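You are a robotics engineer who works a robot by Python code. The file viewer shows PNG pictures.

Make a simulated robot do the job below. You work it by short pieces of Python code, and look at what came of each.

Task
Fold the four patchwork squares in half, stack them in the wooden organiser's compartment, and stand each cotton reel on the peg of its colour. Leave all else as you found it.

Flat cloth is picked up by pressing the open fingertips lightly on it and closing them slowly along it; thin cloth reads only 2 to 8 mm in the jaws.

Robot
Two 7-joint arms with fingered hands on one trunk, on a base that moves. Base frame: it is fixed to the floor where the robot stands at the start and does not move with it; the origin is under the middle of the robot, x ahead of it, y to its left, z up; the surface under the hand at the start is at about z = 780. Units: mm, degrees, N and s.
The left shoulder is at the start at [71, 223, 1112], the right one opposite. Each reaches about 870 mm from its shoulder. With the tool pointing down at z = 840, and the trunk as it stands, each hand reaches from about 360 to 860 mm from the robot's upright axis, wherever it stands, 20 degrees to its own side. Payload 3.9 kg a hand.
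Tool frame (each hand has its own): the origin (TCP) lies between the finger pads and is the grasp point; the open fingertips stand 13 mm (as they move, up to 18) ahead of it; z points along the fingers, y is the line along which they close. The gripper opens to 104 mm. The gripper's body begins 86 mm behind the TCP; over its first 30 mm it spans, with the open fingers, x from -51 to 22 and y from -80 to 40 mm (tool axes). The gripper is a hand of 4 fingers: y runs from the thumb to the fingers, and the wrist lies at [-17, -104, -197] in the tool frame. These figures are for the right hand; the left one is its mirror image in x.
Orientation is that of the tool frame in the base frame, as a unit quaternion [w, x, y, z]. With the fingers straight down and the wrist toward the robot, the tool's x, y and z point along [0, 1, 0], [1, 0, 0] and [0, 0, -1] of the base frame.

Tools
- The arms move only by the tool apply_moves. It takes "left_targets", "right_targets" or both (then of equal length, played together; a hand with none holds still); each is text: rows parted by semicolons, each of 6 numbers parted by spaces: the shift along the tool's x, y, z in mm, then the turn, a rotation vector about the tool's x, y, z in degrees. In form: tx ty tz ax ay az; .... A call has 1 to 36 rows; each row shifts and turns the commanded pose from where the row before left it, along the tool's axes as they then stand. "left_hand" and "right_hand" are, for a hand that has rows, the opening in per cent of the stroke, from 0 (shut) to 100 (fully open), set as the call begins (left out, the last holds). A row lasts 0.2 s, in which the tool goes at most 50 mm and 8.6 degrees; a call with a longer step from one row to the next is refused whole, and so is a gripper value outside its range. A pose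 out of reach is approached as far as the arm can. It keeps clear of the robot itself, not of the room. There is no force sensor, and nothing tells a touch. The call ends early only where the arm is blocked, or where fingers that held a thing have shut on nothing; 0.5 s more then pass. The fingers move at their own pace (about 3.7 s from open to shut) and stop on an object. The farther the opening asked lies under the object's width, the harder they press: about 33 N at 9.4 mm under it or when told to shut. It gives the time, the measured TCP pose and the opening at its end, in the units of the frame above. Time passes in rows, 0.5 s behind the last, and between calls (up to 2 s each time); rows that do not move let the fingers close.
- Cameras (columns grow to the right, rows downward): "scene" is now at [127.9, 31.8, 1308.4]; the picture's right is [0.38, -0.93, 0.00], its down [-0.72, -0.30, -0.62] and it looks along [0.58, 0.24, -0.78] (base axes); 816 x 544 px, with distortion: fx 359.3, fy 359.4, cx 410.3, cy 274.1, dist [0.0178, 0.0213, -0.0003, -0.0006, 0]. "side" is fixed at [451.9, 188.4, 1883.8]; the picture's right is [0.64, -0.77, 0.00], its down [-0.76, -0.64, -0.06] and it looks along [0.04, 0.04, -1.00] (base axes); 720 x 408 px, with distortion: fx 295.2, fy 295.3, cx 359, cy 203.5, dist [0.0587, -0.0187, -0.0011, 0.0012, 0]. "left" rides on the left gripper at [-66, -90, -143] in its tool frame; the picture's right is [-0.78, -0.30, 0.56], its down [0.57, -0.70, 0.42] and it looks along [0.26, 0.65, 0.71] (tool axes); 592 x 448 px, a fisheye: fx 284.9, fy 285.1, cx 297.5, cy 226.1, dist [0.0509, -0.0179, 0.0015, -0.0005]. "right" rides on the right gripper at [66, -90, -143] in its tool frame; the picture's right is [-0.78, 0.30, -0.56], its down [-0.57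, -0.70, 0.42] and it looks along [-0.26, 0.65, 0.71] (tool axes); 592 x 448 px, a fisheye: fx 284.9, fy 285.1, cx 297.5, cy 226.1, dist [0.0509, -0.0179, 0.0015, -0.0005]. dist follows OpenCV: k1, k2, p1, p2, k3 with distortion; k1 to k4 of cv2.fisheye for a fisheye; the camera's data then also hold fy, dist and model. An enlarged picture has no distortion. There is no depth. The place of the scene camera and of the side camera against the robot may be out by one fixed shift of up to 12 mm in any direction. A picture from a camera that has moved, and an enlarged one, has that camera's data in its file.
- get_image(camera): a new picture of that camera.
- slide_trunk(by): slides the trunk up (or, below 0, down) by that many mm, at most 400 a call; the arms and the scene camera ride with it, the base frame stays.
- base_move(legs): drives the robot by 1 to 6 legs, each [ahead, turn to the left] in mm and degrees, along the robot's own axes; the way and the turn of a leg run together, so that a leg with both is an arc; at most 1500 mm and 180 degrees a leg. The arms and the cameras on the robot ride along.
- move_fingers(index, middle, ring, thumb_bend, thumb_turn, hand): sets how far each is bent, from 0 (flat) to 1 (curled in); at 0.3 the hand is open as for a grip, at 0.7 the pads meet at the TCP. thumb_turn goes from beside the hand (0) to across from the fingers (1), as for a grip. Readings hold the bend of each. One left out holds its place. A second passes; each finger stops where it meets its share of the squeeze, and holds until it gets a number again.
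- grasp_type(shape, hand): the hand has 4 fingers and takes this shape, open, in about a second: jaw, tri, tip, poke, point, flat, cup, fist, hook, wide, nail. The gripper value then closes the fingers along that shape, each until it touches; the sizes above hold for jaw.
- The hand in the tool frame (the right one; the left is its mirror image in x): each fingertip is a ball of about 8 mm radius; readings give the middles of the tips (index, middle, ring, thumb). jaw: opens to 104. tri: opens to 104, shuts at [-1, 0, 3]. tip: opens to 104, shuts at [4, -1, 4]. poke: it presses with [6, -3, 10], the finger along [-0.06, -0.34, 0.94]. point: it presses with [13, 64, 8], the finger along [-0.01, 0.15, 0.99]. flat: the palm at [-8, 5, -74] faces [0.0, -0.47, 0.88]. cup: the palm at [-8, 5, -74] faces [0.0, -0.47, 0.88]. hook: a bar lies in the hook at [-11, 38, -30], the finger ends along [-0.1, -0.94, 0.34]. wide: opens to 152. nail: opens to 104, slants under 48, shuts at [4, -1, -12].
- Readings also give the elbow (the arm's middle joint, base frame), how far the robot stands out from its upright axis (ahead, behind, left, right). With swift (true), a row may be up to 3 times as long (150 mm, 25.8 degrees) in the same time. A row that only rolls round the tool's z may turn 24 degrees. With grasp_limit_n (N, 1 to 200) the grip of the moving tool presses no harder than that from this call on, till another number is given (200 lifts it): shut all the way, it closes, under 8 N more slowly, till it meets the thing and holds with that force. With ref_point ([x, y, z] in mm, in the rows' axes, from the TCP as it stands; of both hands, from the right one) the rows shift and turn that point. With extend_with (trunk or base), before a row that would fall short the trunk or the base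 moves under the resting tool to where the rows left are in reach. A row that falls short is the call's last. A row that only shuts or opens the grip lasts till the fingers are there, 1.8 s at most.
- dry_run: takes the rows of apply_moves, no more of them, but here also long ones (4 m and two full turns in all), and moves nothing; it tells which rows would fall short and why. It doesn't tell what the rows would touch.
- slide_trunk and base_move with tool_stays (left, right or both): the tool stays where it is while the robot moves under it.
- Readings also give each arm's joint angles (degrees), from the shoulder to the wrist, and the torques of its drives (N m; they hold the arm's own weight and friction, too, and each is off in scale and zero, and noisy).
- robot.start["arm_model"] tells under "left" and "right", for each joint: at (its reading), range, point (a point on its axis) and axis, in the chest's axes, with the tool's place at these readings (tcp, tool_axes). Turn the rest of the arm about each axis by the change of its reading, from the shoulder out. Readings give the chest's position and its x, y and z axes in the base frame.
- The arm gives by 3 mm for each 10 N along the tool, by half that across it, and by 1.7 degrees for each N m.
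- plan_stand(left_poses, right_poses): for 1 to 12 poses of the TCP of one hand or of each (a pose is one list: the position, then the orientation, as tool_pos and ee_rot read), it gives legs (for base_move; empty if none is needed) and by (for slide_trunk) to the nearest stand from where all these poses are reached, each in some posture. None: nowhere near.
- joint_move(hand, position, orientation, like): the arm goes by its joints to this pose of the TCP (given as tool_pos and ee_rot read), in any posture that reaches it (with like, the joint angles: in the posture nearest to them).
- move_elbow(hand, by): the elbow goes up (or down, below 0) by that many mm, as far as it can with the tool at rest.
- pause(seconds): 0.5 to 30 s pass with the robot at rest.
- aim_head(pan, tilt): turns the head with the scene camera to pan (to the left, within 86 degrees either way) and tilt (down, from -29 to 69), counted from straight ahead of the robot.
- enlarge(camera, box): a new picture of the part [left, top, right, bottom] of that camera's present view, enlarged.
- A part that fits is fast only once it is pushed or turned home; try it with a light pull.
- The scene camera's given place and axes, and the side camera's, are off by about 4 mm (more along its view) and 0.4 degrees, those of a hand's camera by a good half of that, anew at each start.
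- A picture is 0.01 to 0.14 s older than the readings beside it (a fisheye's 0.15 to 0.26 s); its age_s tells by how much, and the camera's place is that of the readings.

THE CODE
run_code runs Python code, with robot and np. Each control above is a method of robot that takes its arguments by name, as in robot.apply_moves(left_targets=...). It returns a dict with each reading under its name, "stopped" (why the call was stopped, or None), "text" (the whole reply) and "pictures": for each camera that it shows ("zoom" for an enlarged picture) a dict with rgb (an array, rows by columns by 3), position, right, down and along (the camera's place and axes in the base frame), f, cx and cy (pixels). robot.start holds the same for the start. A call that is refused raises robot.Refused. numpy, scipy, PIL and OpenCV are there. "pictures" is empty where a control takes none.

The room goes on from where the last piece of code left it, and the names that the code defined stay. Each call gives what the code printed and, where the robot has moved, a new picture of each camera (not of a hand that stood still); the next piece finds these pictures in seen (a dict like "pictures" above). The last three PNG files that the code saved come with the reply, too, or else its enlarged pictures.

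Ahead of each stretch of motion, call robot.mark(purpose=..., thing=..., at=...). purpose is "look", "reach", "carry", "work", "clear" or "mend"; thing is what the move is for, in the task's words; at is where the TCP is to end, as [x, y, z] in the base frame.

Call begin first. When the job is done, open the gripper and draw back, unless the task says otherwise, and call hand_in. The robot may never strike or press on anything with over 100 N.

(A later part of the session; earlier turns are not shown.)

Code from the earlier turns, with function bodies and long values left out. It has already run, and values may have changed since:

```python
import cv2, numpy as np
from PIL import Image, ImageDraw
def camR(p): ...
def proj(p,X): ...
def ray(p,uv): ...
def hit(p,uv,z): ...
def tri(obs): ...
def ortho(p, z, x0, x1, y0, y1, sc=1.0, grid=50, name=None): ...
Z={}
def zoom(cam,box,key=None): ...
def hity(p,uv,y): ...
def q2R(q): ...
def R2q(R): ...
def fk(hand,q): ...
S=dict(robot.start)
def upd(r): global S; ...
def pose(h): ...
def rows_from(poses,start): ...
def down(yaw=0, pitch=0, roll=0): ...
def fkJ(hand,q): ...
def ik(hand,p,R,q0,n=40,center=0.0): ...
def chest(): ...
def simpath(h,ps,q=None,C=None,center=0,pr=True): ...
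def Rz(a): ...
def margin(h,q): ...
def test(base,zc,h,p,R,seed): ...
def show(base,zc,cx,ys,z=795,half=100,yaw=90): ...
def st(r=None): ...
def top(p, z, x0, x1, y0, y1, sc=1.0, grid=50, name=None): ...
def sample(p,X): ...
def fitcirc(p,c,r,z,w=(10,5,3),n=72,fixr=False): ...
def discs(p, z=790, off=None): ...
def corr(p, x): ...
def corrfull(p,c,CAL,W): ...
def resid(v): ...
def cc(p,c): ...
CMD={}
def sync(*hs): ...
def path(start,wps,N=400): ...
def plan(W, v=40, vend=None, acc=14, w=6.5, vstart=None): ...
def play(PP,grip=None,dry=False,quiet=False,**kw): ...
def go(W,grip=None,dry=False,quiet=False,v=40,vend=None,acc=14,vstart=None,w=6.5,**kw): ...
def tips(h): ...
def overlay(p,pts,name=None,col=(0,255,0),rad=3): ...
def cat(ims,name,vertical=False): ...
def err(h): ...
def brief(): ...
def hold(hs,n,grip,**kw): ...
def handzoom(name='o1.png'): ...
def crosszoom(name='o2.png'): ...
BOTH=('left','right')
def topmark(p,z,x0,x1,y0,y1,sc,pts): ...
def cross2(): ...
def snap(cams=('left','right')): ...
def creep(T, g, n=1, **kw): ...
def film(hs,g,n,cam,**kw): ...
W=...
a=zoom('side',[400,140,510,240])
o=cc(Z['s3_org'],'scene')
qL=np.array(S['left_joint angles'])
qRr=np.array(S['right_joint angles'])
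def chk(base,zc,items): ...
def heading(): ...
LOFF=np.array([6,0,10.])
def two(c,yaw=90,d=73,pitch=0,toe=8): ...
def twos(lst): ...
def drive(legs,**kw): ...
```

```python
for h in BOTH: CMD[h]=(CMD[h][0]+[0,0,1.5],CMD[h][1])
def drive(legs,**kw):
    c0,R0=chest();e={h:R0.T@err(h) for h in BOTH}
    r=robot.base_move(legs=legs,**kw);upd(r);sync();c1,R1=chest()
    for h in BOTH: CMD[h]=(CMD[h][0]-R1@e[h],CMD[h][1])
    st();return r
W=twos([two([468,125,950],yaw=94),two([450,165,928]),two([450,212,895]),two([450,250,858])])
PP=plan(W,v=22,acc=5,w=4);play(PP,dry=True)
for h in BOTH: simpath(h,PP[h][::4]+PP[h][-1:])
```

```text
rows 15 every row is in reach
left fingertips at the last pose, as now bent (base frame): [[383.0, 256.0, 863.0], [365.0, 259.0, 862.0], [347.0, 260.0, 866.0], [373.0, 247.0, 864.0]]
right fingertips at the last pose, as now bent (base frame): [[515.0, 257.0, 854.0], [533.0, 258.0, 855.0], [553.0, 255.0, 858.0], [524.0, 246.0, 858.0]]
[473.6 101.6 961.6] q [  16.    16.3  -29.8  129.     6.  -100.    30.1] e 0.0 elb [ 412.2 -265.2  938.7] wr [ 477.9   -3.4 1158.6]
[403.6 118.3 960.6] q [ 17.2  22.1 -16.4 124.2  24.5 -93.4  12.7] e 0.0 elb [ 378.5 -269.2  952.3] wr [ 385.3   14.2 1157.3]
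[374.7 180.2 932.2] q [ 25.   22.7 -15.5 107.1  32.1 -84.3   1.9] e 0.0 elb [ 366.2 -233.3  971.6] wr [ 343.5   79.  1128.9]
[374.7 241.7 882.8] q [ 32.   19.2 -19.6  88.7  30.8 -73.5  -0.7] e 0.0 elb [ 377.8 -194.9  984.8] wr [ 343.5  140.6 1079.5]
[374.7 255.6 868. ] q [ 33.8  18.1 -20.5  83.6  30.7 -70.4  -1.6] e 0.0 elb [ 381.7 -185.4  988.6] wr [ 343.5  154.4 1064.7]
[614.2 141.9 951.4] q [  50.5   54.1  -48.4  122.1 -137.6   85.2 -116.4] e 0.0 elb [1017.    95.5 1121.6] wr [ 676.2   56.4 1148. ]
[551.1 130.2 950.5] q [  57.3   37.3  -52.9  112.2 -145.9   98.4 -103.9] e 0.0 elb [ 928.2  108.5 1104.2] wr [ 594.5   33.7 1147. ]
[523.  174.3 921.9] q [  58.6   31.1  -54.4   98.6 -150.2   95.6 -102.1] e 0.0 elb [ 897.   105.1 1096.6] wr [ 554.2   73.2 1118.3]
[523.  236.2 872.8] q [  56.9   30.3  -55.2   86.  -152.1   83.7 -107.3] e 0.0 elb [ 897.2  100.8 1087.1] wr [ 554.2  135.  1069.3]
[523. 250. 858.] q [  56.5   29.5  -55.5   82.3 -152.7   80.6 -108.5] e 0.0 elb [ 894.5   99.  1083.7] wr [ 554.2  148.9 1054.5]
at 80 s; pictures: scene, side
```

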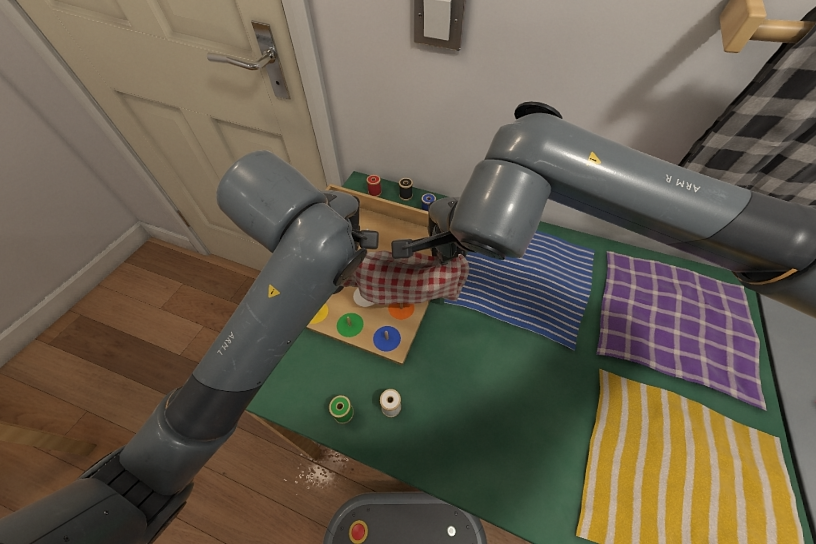

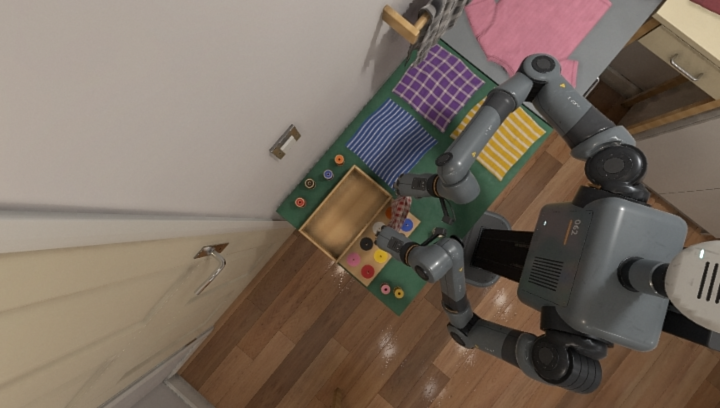

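```python
r=play(PP,quiet=True);brief()
def look_comp():
    a=zoom('side',[285,150,405,270]);top(cc(a,'side'),790,270,630,120,400,2.4,name='o1.png');return a
a=look_comp()
```

```text
left cmd [374.7 255.6 868. ] err [ 1.3 -0.7 -0.7] w 0.0 bend [0.7, 0.71, 0.72, 0.71, 1.0] tq [15.93, 4.07, 5.14, 7.81, -1.27, 0.7, -0.03] tipz [3.8, 5.0, 0.7, 2.9]
right cmd [523. 250. 858.] err [ 0.5 -1.  -0.9] w 0.3 bend [0.69, 0.7, 0.71, 0.7, 1.0] tq [17.13, 4.92, 7.75, 2.18, -0.14, 0.16, 0.08] tipz [4.0, 2.8, 0.1, 1.3]
at 83 s; pictures: scene, right, left, side, o1.png
```

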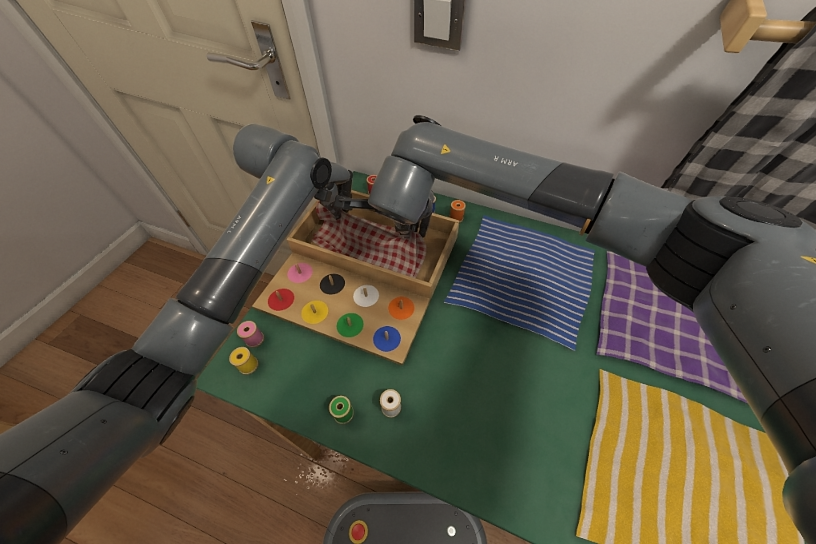

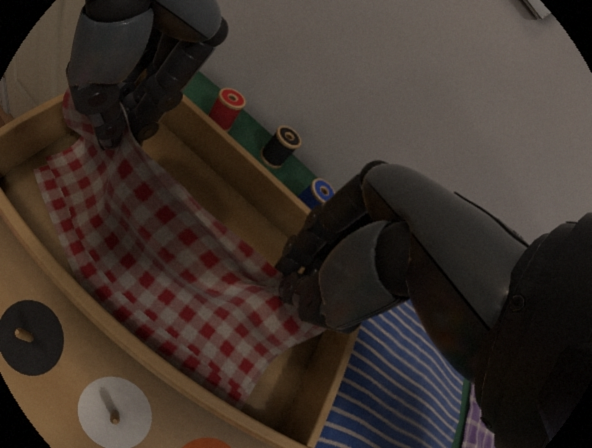

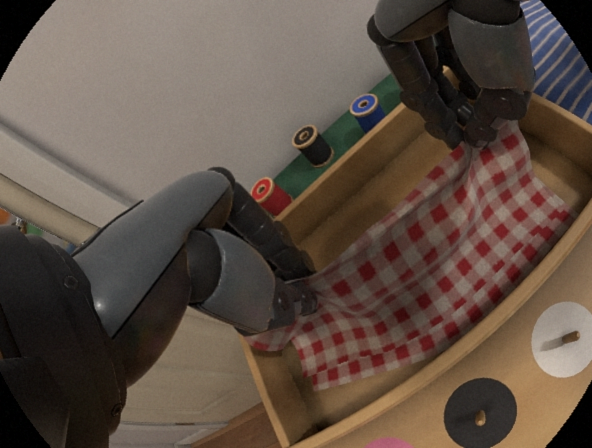

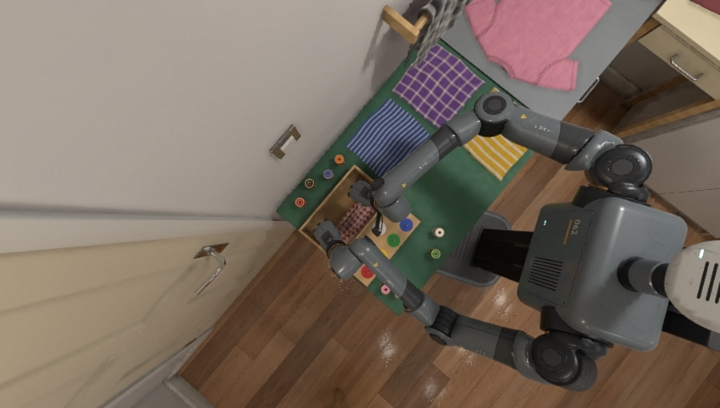

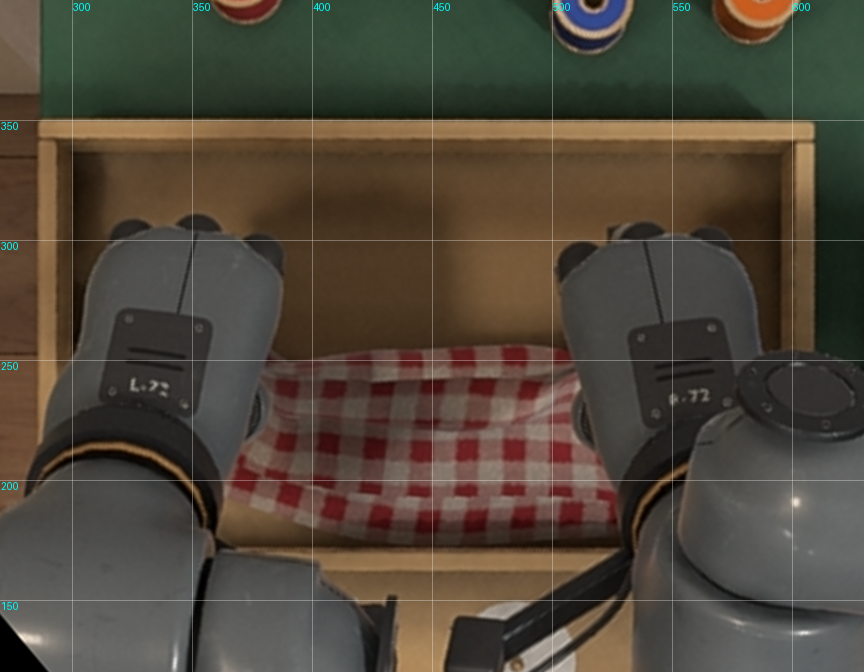

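```python
r=go(twos([two([451,274,830]),two([452,290,809])]),v=12,acc=5,quiet=True);brief()
robot.mark(purpose='clear',thing='folded red square',at=[525,290,870])
r=go(twos([two([452,286,812])]),grip=18,v=1.2,quiet=True);brief()
handzoom('o2.png');crosszoom('o3.png');a=look_comp()
```

```text
left cmd [376.7 295.6 819. ] err [ 1.5 -1.6  0.2] w 0.0 bend [0.7, 0.71, 0.72, 0.71, 1.0] tq [16.34, 3.71, 3.83, 6.76, -1.05, 0.66, -0.09] tipz [3.8, 5.0, 0.7, 2.9]
right cmd [525. 290. 809.] err [ 0.4 -1.4  0.3] w 0.3 bend [0.69, 0.7, 0.71, 0.7, 1.0] tq [16.75, 4.51, 6.54, 2.31, -0.16, 0.13, 0.06] tipz [4.0, 2.8, 0.1, 1.3]
left cmd [376.7 291.6 822. ] err [-0.  -2.7 -0.6] w 18.9 bend [0.63, 0.62, 0.63, 0.62, 1.0] tq [19.32, 1.66, 3.61, 7.67, -0.7, 1.47, 0.01] tipz [3.7, 3.3, 0.9, 2.4]
right cmd [525. 286. 812.] err [ 0.5 -1.1 -0.7] w 19.5 bend [0.63, 0.63, 0.63, 0.62, 1.0] tq [18.26, 3.5, 7.0, 2.61, 0.01, -0.37, 0.04] tipz [4.0, 4.5, 0.4, 3.7]
at 87 s; pictures: scene, right, left, side, o2.png, o3.png, o1.png
```

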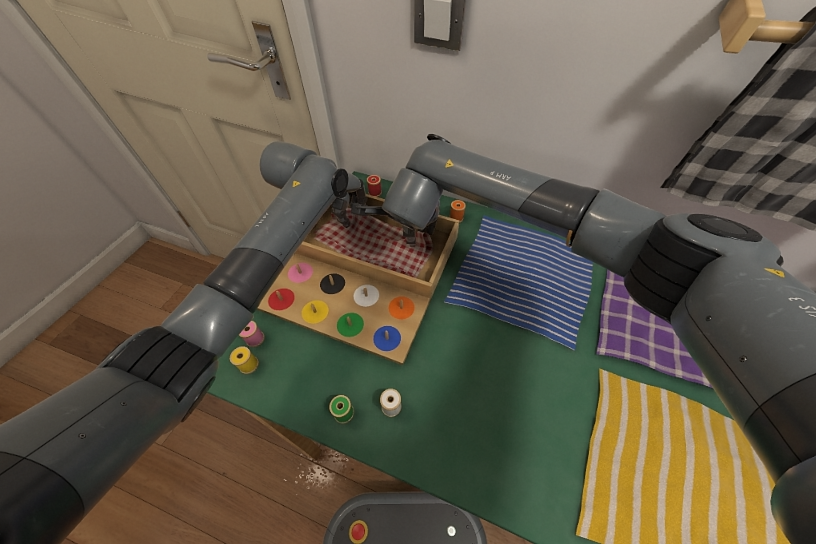

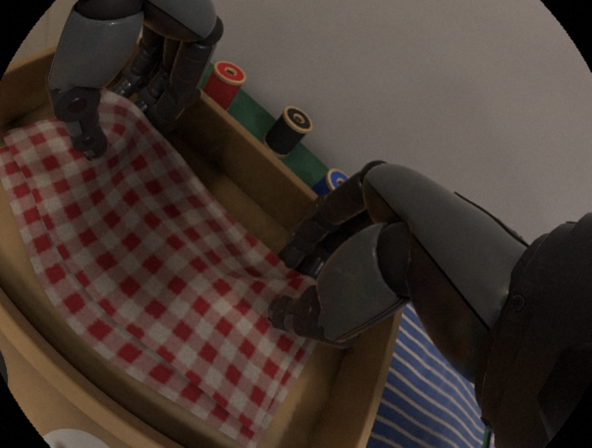

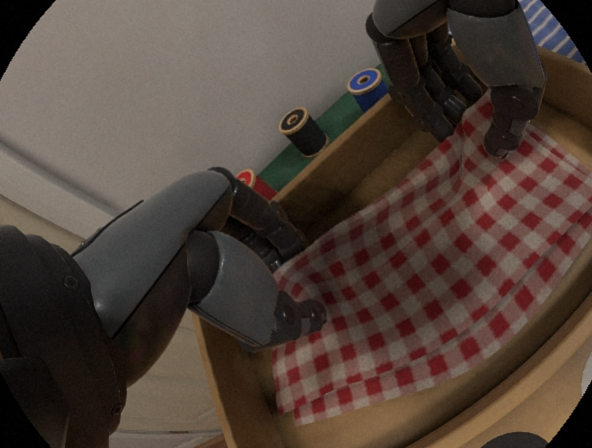

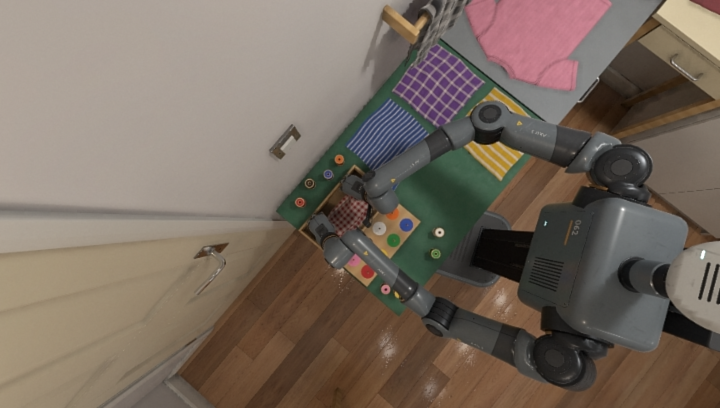

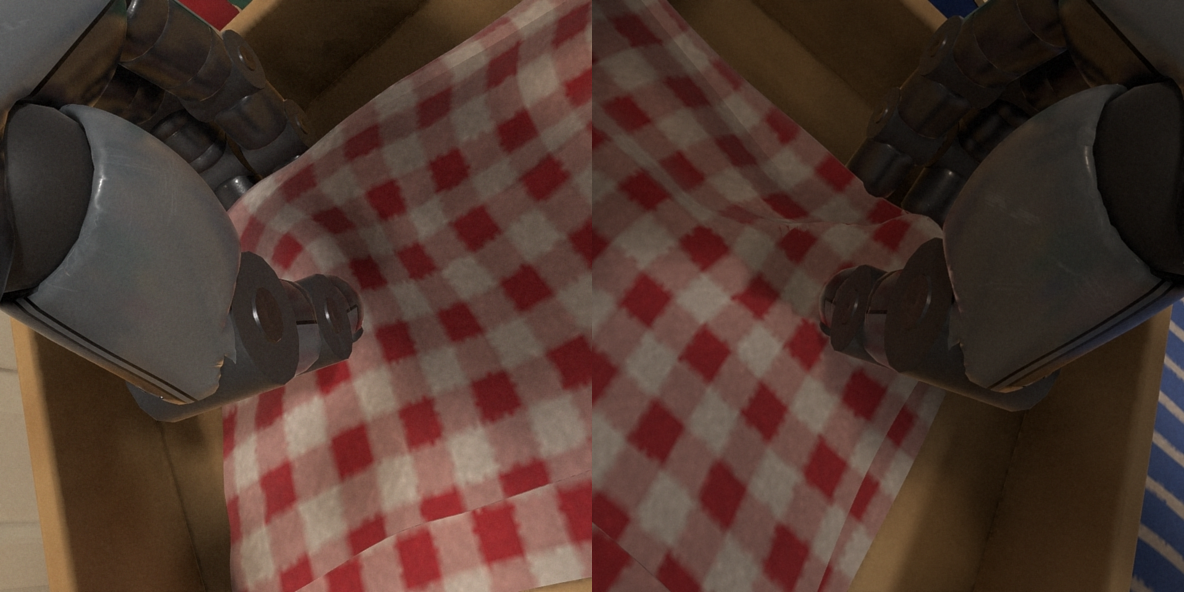

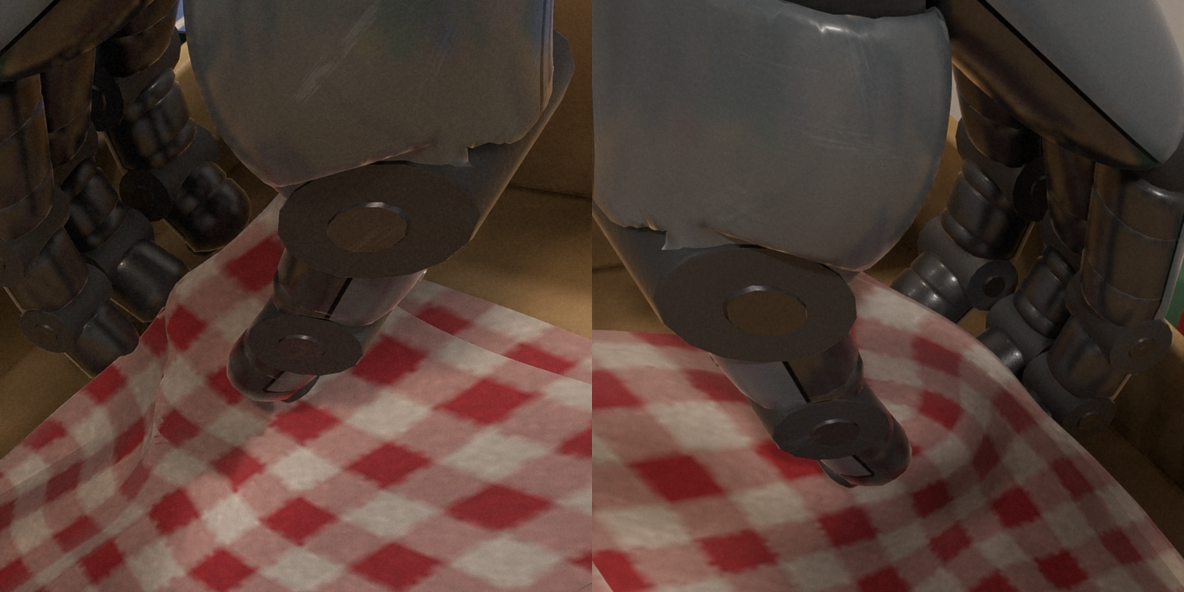

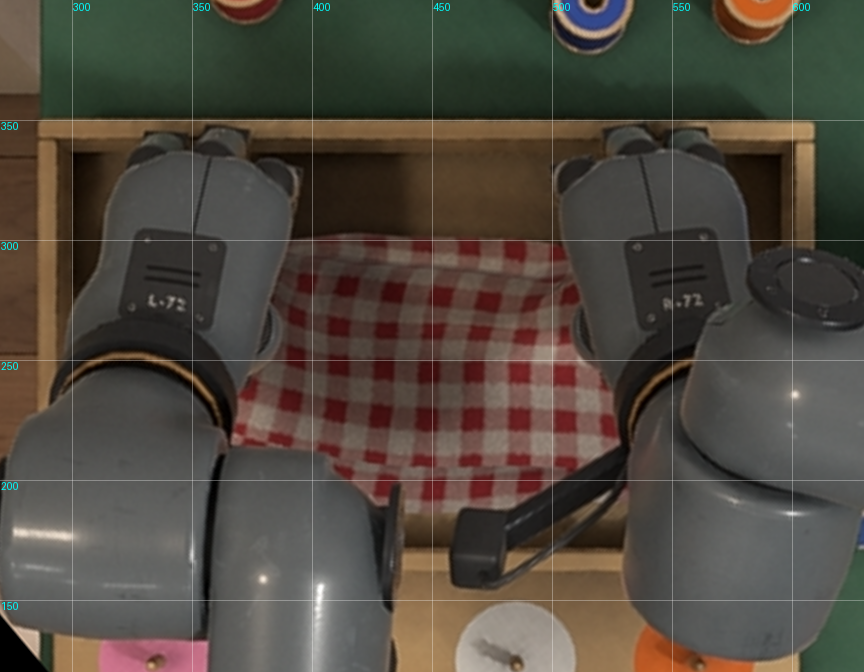

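```python
r=go(twos([two([452,284,828]),two([452,286,858]),two([475,286,905])]),v=14,acc=5,vstart=5,quiet=True);brief()
a=look_comp()
b=zoom('scene',[280,170,470,310]);Image.fromarray(b['rgb']).save('o2.png')
Pn=snap();cat([top(cc(Pn[c],c),792,280,620,150,360,1.8) for c in BOTH],'o3.png')
```

```text
left cmd [399.7 291.6 915. ] err [ 0.8 -0.8 -1.2] w 18.9 bend [0.63, 0.62, 0.63, 0.62, 1.0] tq [17.5, 2.47, 4.44, 7.62, -0.76, 0.69, -0.01] tipz [3.7, 3.3, 0.9, 2.4]
right cmd [548. 286. 905.] err [ 0.5 -1.3 -0.2] w 19.2 bend [0.63, 0.63, 0.63, 0.62, 1.0] tq [18.26, 5.15, 8.17, 2.57, 0.07, -0.24, 0.15] tipz [4.0, 4.5, 0.4, 3.7]
at 90 s; pictures: scene, right, left, side, o1.png, o2.png, o3.png
```

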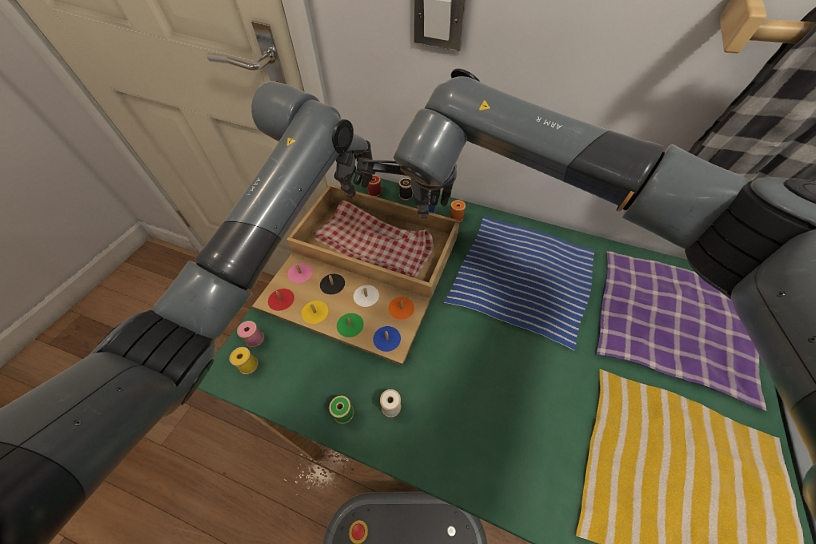

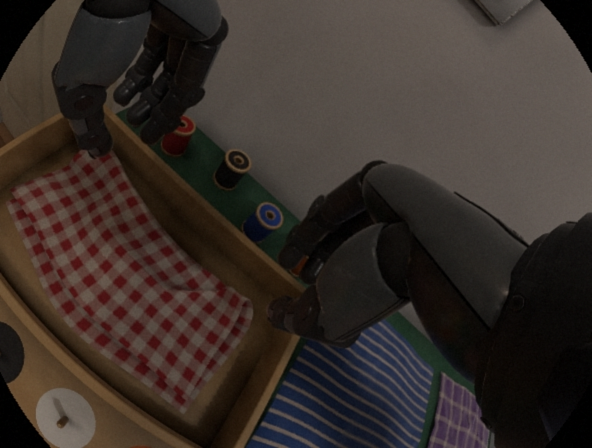

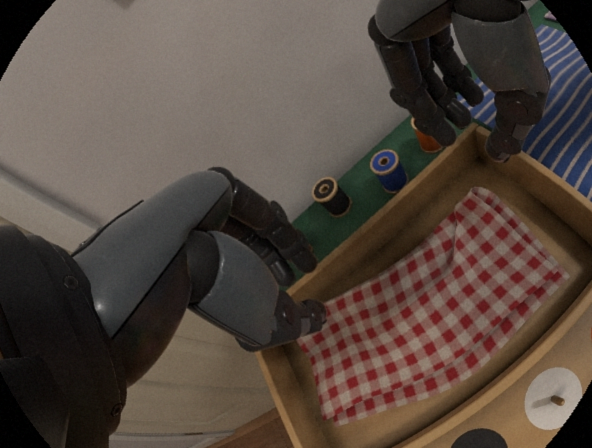

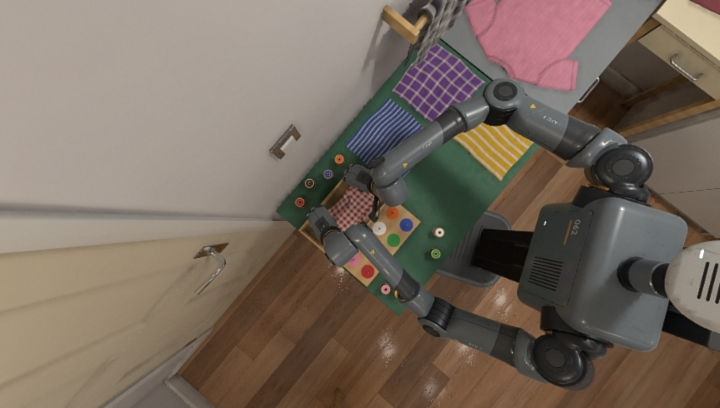

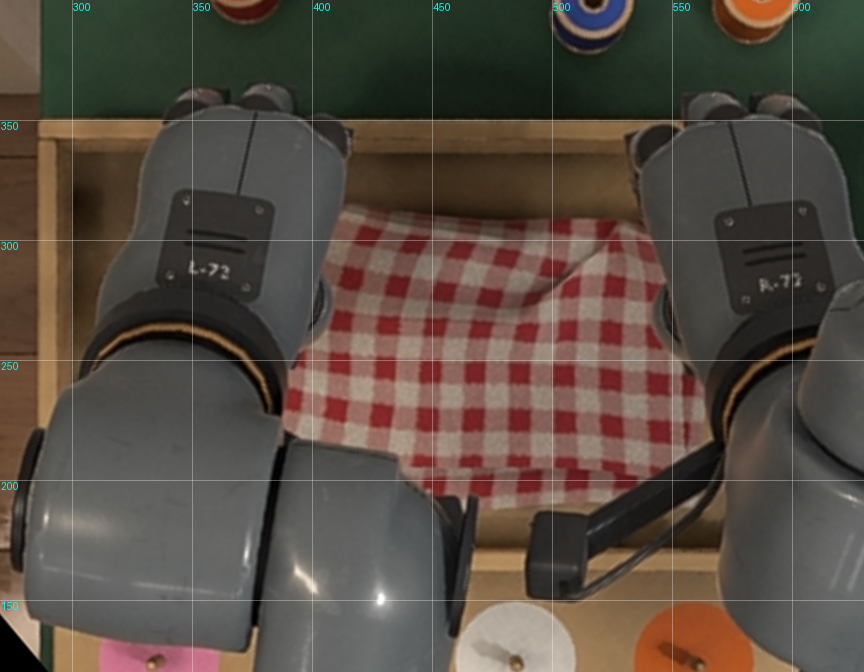

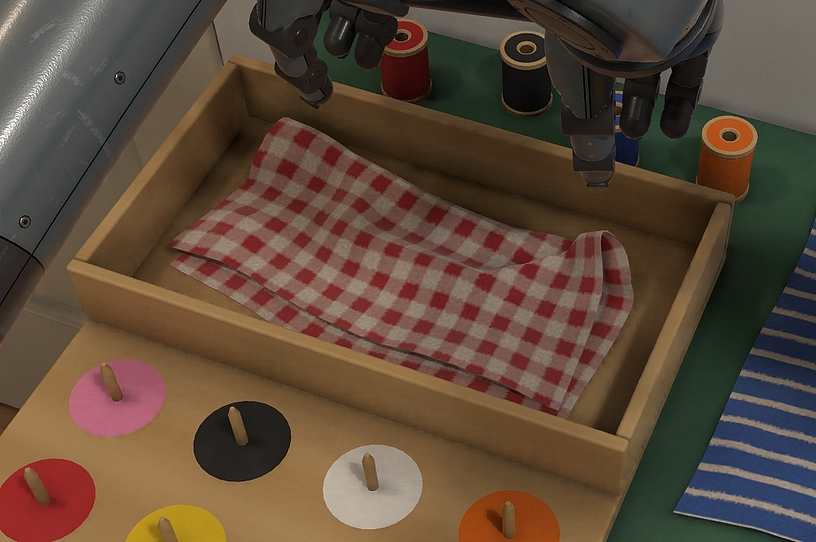

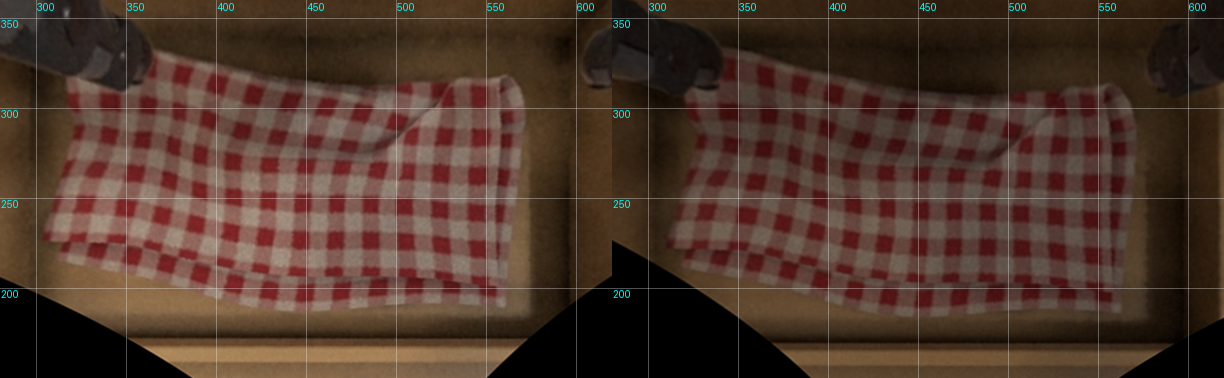

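```python
zb=zoom('scene',[435,205,605,360]);zp=zoom('scene',[590,235,780,420]);zy=zoom('scene',[570,360,816,544])
top(cc(zb,'scene'),780,600,920,140,460,2.6,grid=20,name='o1.png')
top(cc(zp,'scene'),780,890,1210,140,460,2.6,grid=20,name='o2.png')
```

```text
at 90 s; pictures: o1.png, o2.png
```

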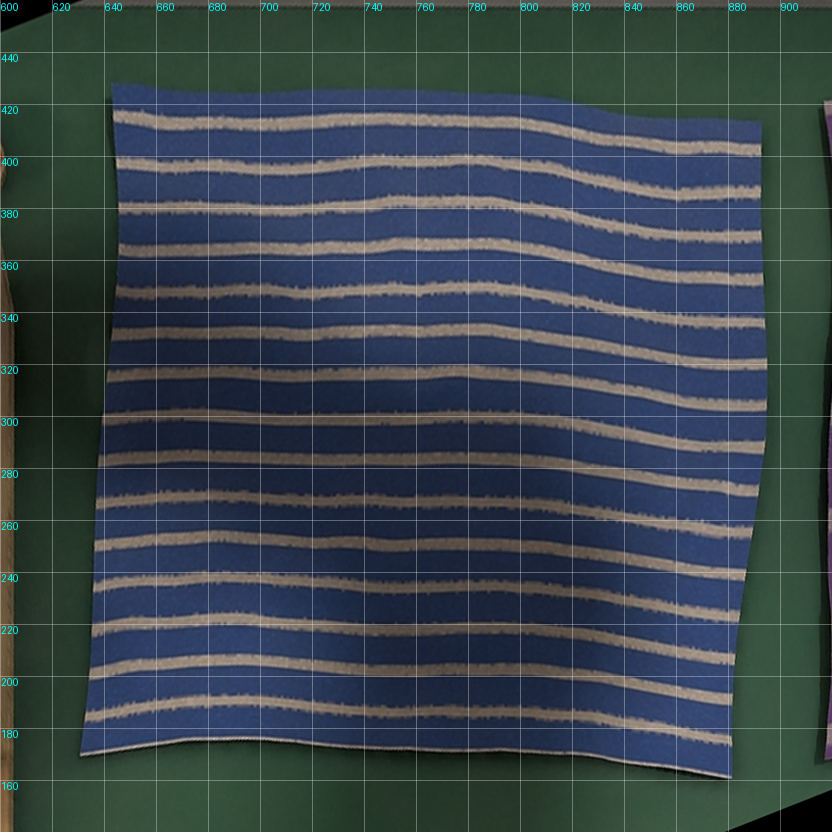

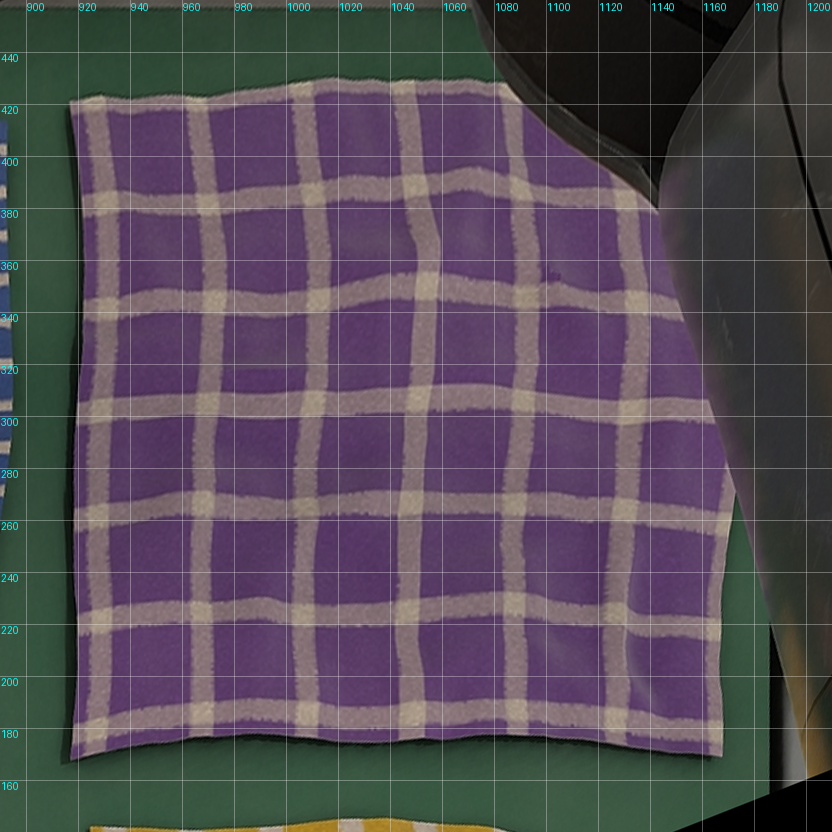

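```python
robot.mark(purpose='reach',thing='blue patchwork square, middle line',at=[841,292,789])
end={'left':(np.array([692,305,816.]),down(80,2.5)),'right':(np.array([841,292,806.]),down(96,2))}
W=twos([two([640,290,900],pitch=1),two([745,295,862],yaw=88,pitch=2,d=74),end])
PP=plan(W,v=36,acc=10);play(PP,dry=True)
for h in BOTH: simpath(h,PP[h][::4]+PP[h][-1:])
r=play(PP,grip=68,quiet=True);brief()
Pn=snap();T=np.r_[tips('left'),tips('right')];print(T)
cat([topmark(cc(Pn[c],c),780,610,920,150,450,1.9,T) for c in BOTH],'o1.png')
```

```text
rows 12 every row is in reach
left fingertips at the last pose, as now bent (base frame): [[704.0, 320.0, 812.0], [685.0, 324.0, 812.0], [666.0, 326.0, 815.0], [690.0, 287.0, 811.0]]
right fingertips at the last pose, as now bent (base frame): [[832.0, 307.0, 802.0], [851.0, 309.0, 802.0], [871.0, 311.0, 806.0], [843.0, 273.0, 801.0]]
[412.5 291.6 915. ] q [ 42.1  14.2 -21.9  79.1  29.2 -73.6   2.4] e 0.0 elb [ 397.3 -145.6 1013.5] wr [ 381.3  190.2 1111.4]
[537.9 294.6 911.5] q [ 41.3   4.7 -31.   81.6  18.4 -74.1  14.7] e 0.0 elb [ 447.2 -136.9 1000.6] wr [ 506.3  190.6 1106.6]
[668.9 303.1 871.9] q [ 43.2  -7.  -41.2  69.5   9.6 -66.1  24.9] e 0.0 elb [ 509.8 -123.9 1004.3] wr [ 633.   196.5 1064.7]
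[692. 305. 816.] q [ 42.4 -10.2 -44.9  59.4   6.7 -56.5  28.4] e 0.0 elb [ 527.3 -126.9 1002.2] wr [ 655.8  196.7 1007.8]
[560.8 286.3 905. ] q [  64.9   40.6  -61.5   84.4 -139.7   77.  -108.7] e 0.0 elb [ 927.6  119.7 1141.3] wr [ 592.   184.9 1101.3]
[686.1 289.4 901.5] q [  55.7   63.   -59.3  102.1 -135.9   70.4 -109.7] e 0.0 elb [1042.9   94.  1161. ] wr [ 717.7  185.4 1096.4]
[819.  292.4 861.9] q [  43.3   82.7  -59.2  109.1 -135.6   54.  -109.3] e 0.0 elb [1126.2   37.4 1193.1] wr [ 847.4  183.5 1054.6]
[841. 292. 806.] q [  38.8   80.2  -61.7  104.8 -142.1   48.1 -106.5] e 0.0 elb [1126.6   34.5 1172.9] wr [869.3 183.1 998.7]
left cmd [692. 305. 816.] err [ 0.7 -0.8 -1.2] w 71.0 bend [0.43, 0.43, 0.43, 0.43, 0.99] tq [15.44, -1.52, 6.21, 5.93, -1.2, 0.53, 0.05] tipz [4.2, 4.1, 1.4, 3.5]
right cmd [841. 292. 806.] err [ 1.  -1.3 -1.3] w 70.4 bend [0.43, 0.43, 0.43, 0.43, 0.99] tq [12.84, 9.7, 8.55, 0.82, 0.11, -0.31, -0.02] tipz [4.0, 4.2, 0.0, 3.0]
[[710.7 344.8 812.6]
 [689.6 347.9 812.6]
 [667.5 351.9 815.3]
 [685.7 261.  809.3]
 [826.  331.2 802.3]
 [848.9 334.7 802.1]
 [869.9 336.7 806.3]
 [846.8 247.4 800. ]]
at 93 s; pictures: scene, right, left, side, o1.png
```

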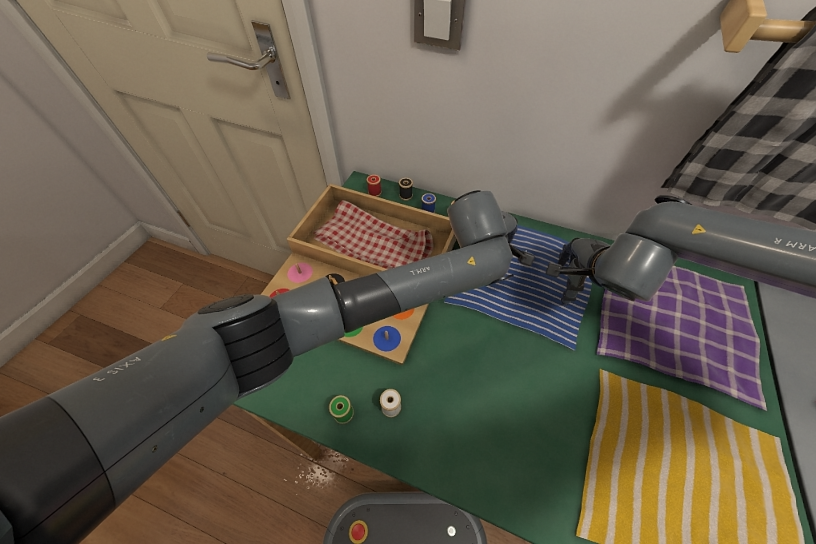

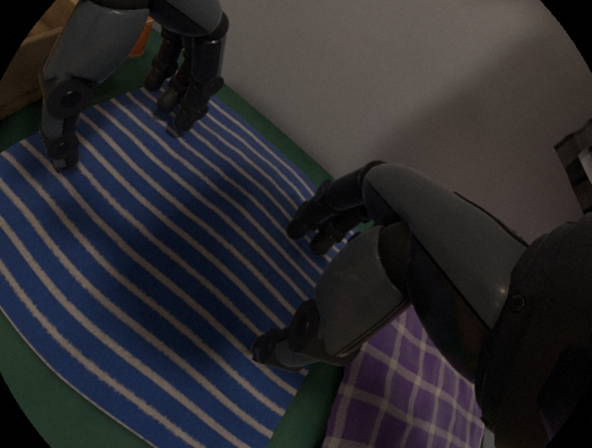

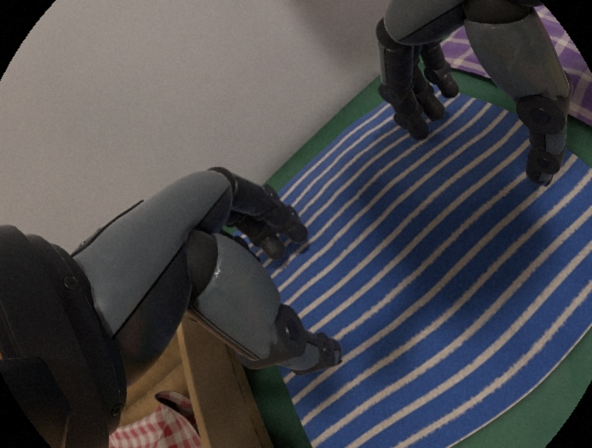

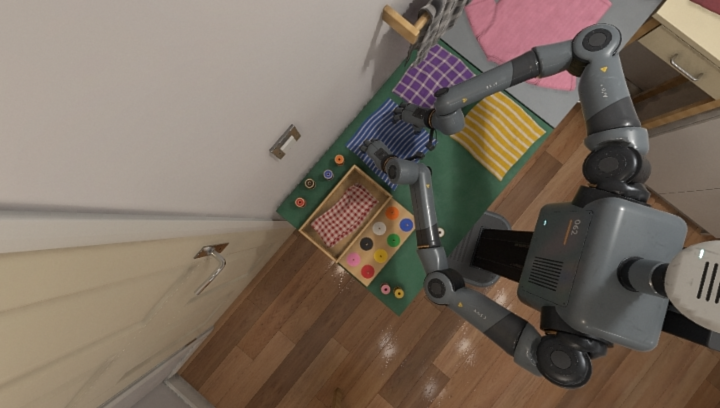

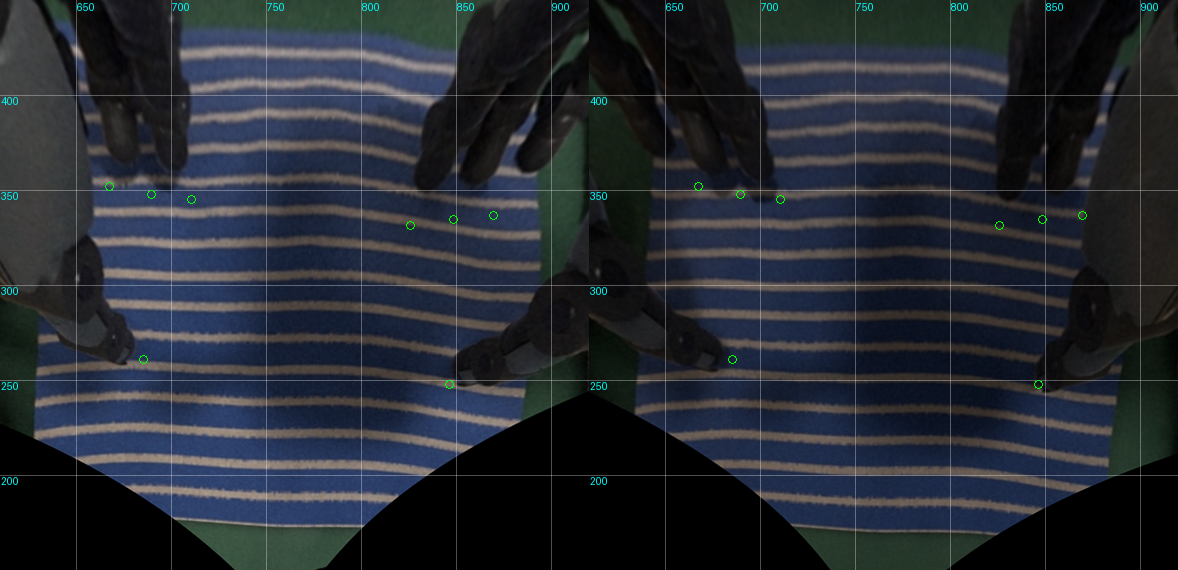

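```python
free6={h:S[h+'_joint torques'][5] for h in BOTH}
W={'left':[([692,307,798.5],down(80,2.5))],'right':[([841,293,788],down(96,2))]}
r=go(W,v=7,vend=2,acc=3,quiet=True);brief()
```

```text
left cmd [692.  307.  798.5] err [ 1.  -1.3  2. ] w 70.7 bend [0.43, 0.43, 0.43, 0.43, 0.99] tq [13.43, -2.04, 4.28, 4.22, -0.59, 0.28, -0.06] tipz [4.2, 4.1, 1.4, 3.5]
right cmd [841. 293. 788.] err [ 0.1 -0.9  2.8] w 70.4 bend [0.43, 0.43, 0.43, 0.43, 0.99] tq [9.25, 7.54, 5.21, 1.05, 0.25, -0.3, -0.04] tipz [4.0, 4.2, 0.0, 2.9]
at 94 s; pictures: scene, right, left, side
```

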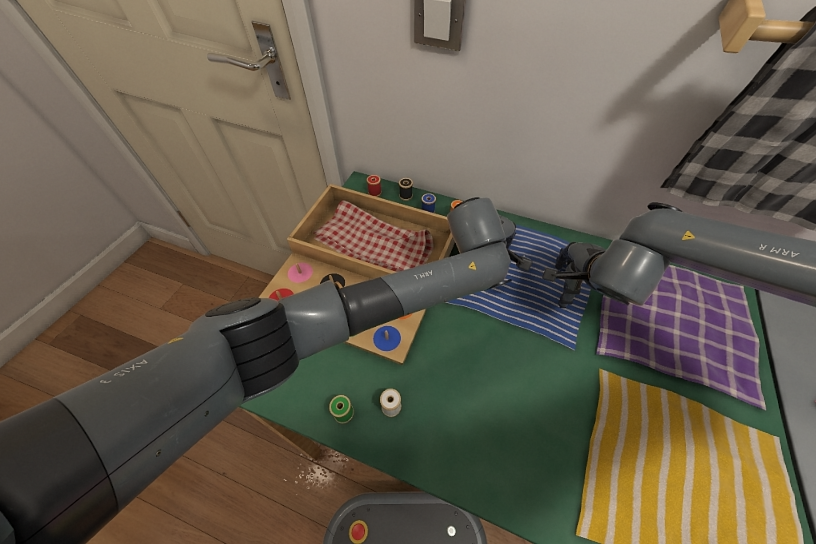

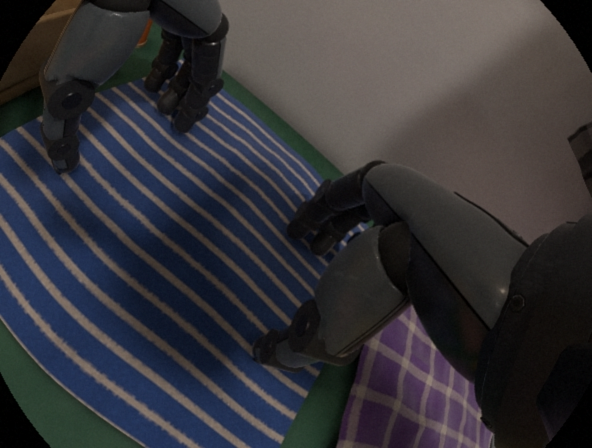

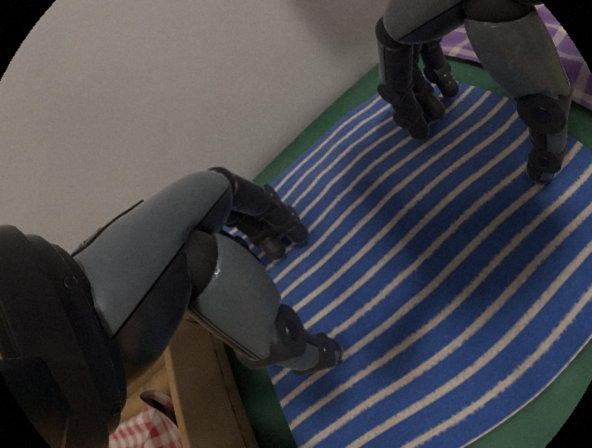

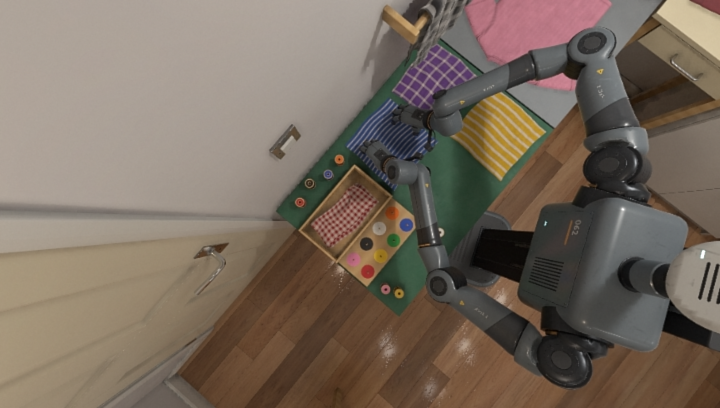

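```python
def sweep(yaw,dist=32,n=12,dz={'left':-1.2,'right':-0.5},hs=BOTH,rest=3):
    u=Rz(yaw)@np.array([1,0,0.])
    PP={h:[(CMD[h][0]+(u*dist+[0,0,dz[h]])*min(1,k/n),CMD[h][1]) for k in range(1,n+1+rest)] for h in hs}
    return play(PP,grip=0,quiet=True)
robot.mark(purpose='work',thing='blue patchwork square, pinch its middle line',at=[842,325,789])
r=sweep(88);brief()
handzoom('o2.png');crosszoom('o3.png')
Pn=snap();cat([top(cc(Pn[c],c),780,610,920,170,450,1.9) for c in BOTH],'o1.png')
```

```text
left cmd [693.1 339.  797.3] err [ 0.9 -2.8  3.2] w 1.3 bend [0.76, 0.76, 0.72, 0.62, 1.0] tq [14.5, 1.07, 4.66, 1.33, -0.68, 0.04, -0.1] tipz [-4.3, -2.4, 0.5, 2.8]
right cmd [842.1 325.  787.5] err [ 0.5 -2.6  1.9] w 0.0 bend [0.73, 0.73, 0.72, 0.63, 1.0] tq [11.99, 9.55, 7.32, 0.18, -0.27, -0.25, 0.08] tipz [0.8, 1.6, 1.0, 2.2]
at 98 s; pictures: scene, right, left, side, o2.png, o3.png, o1.png
```

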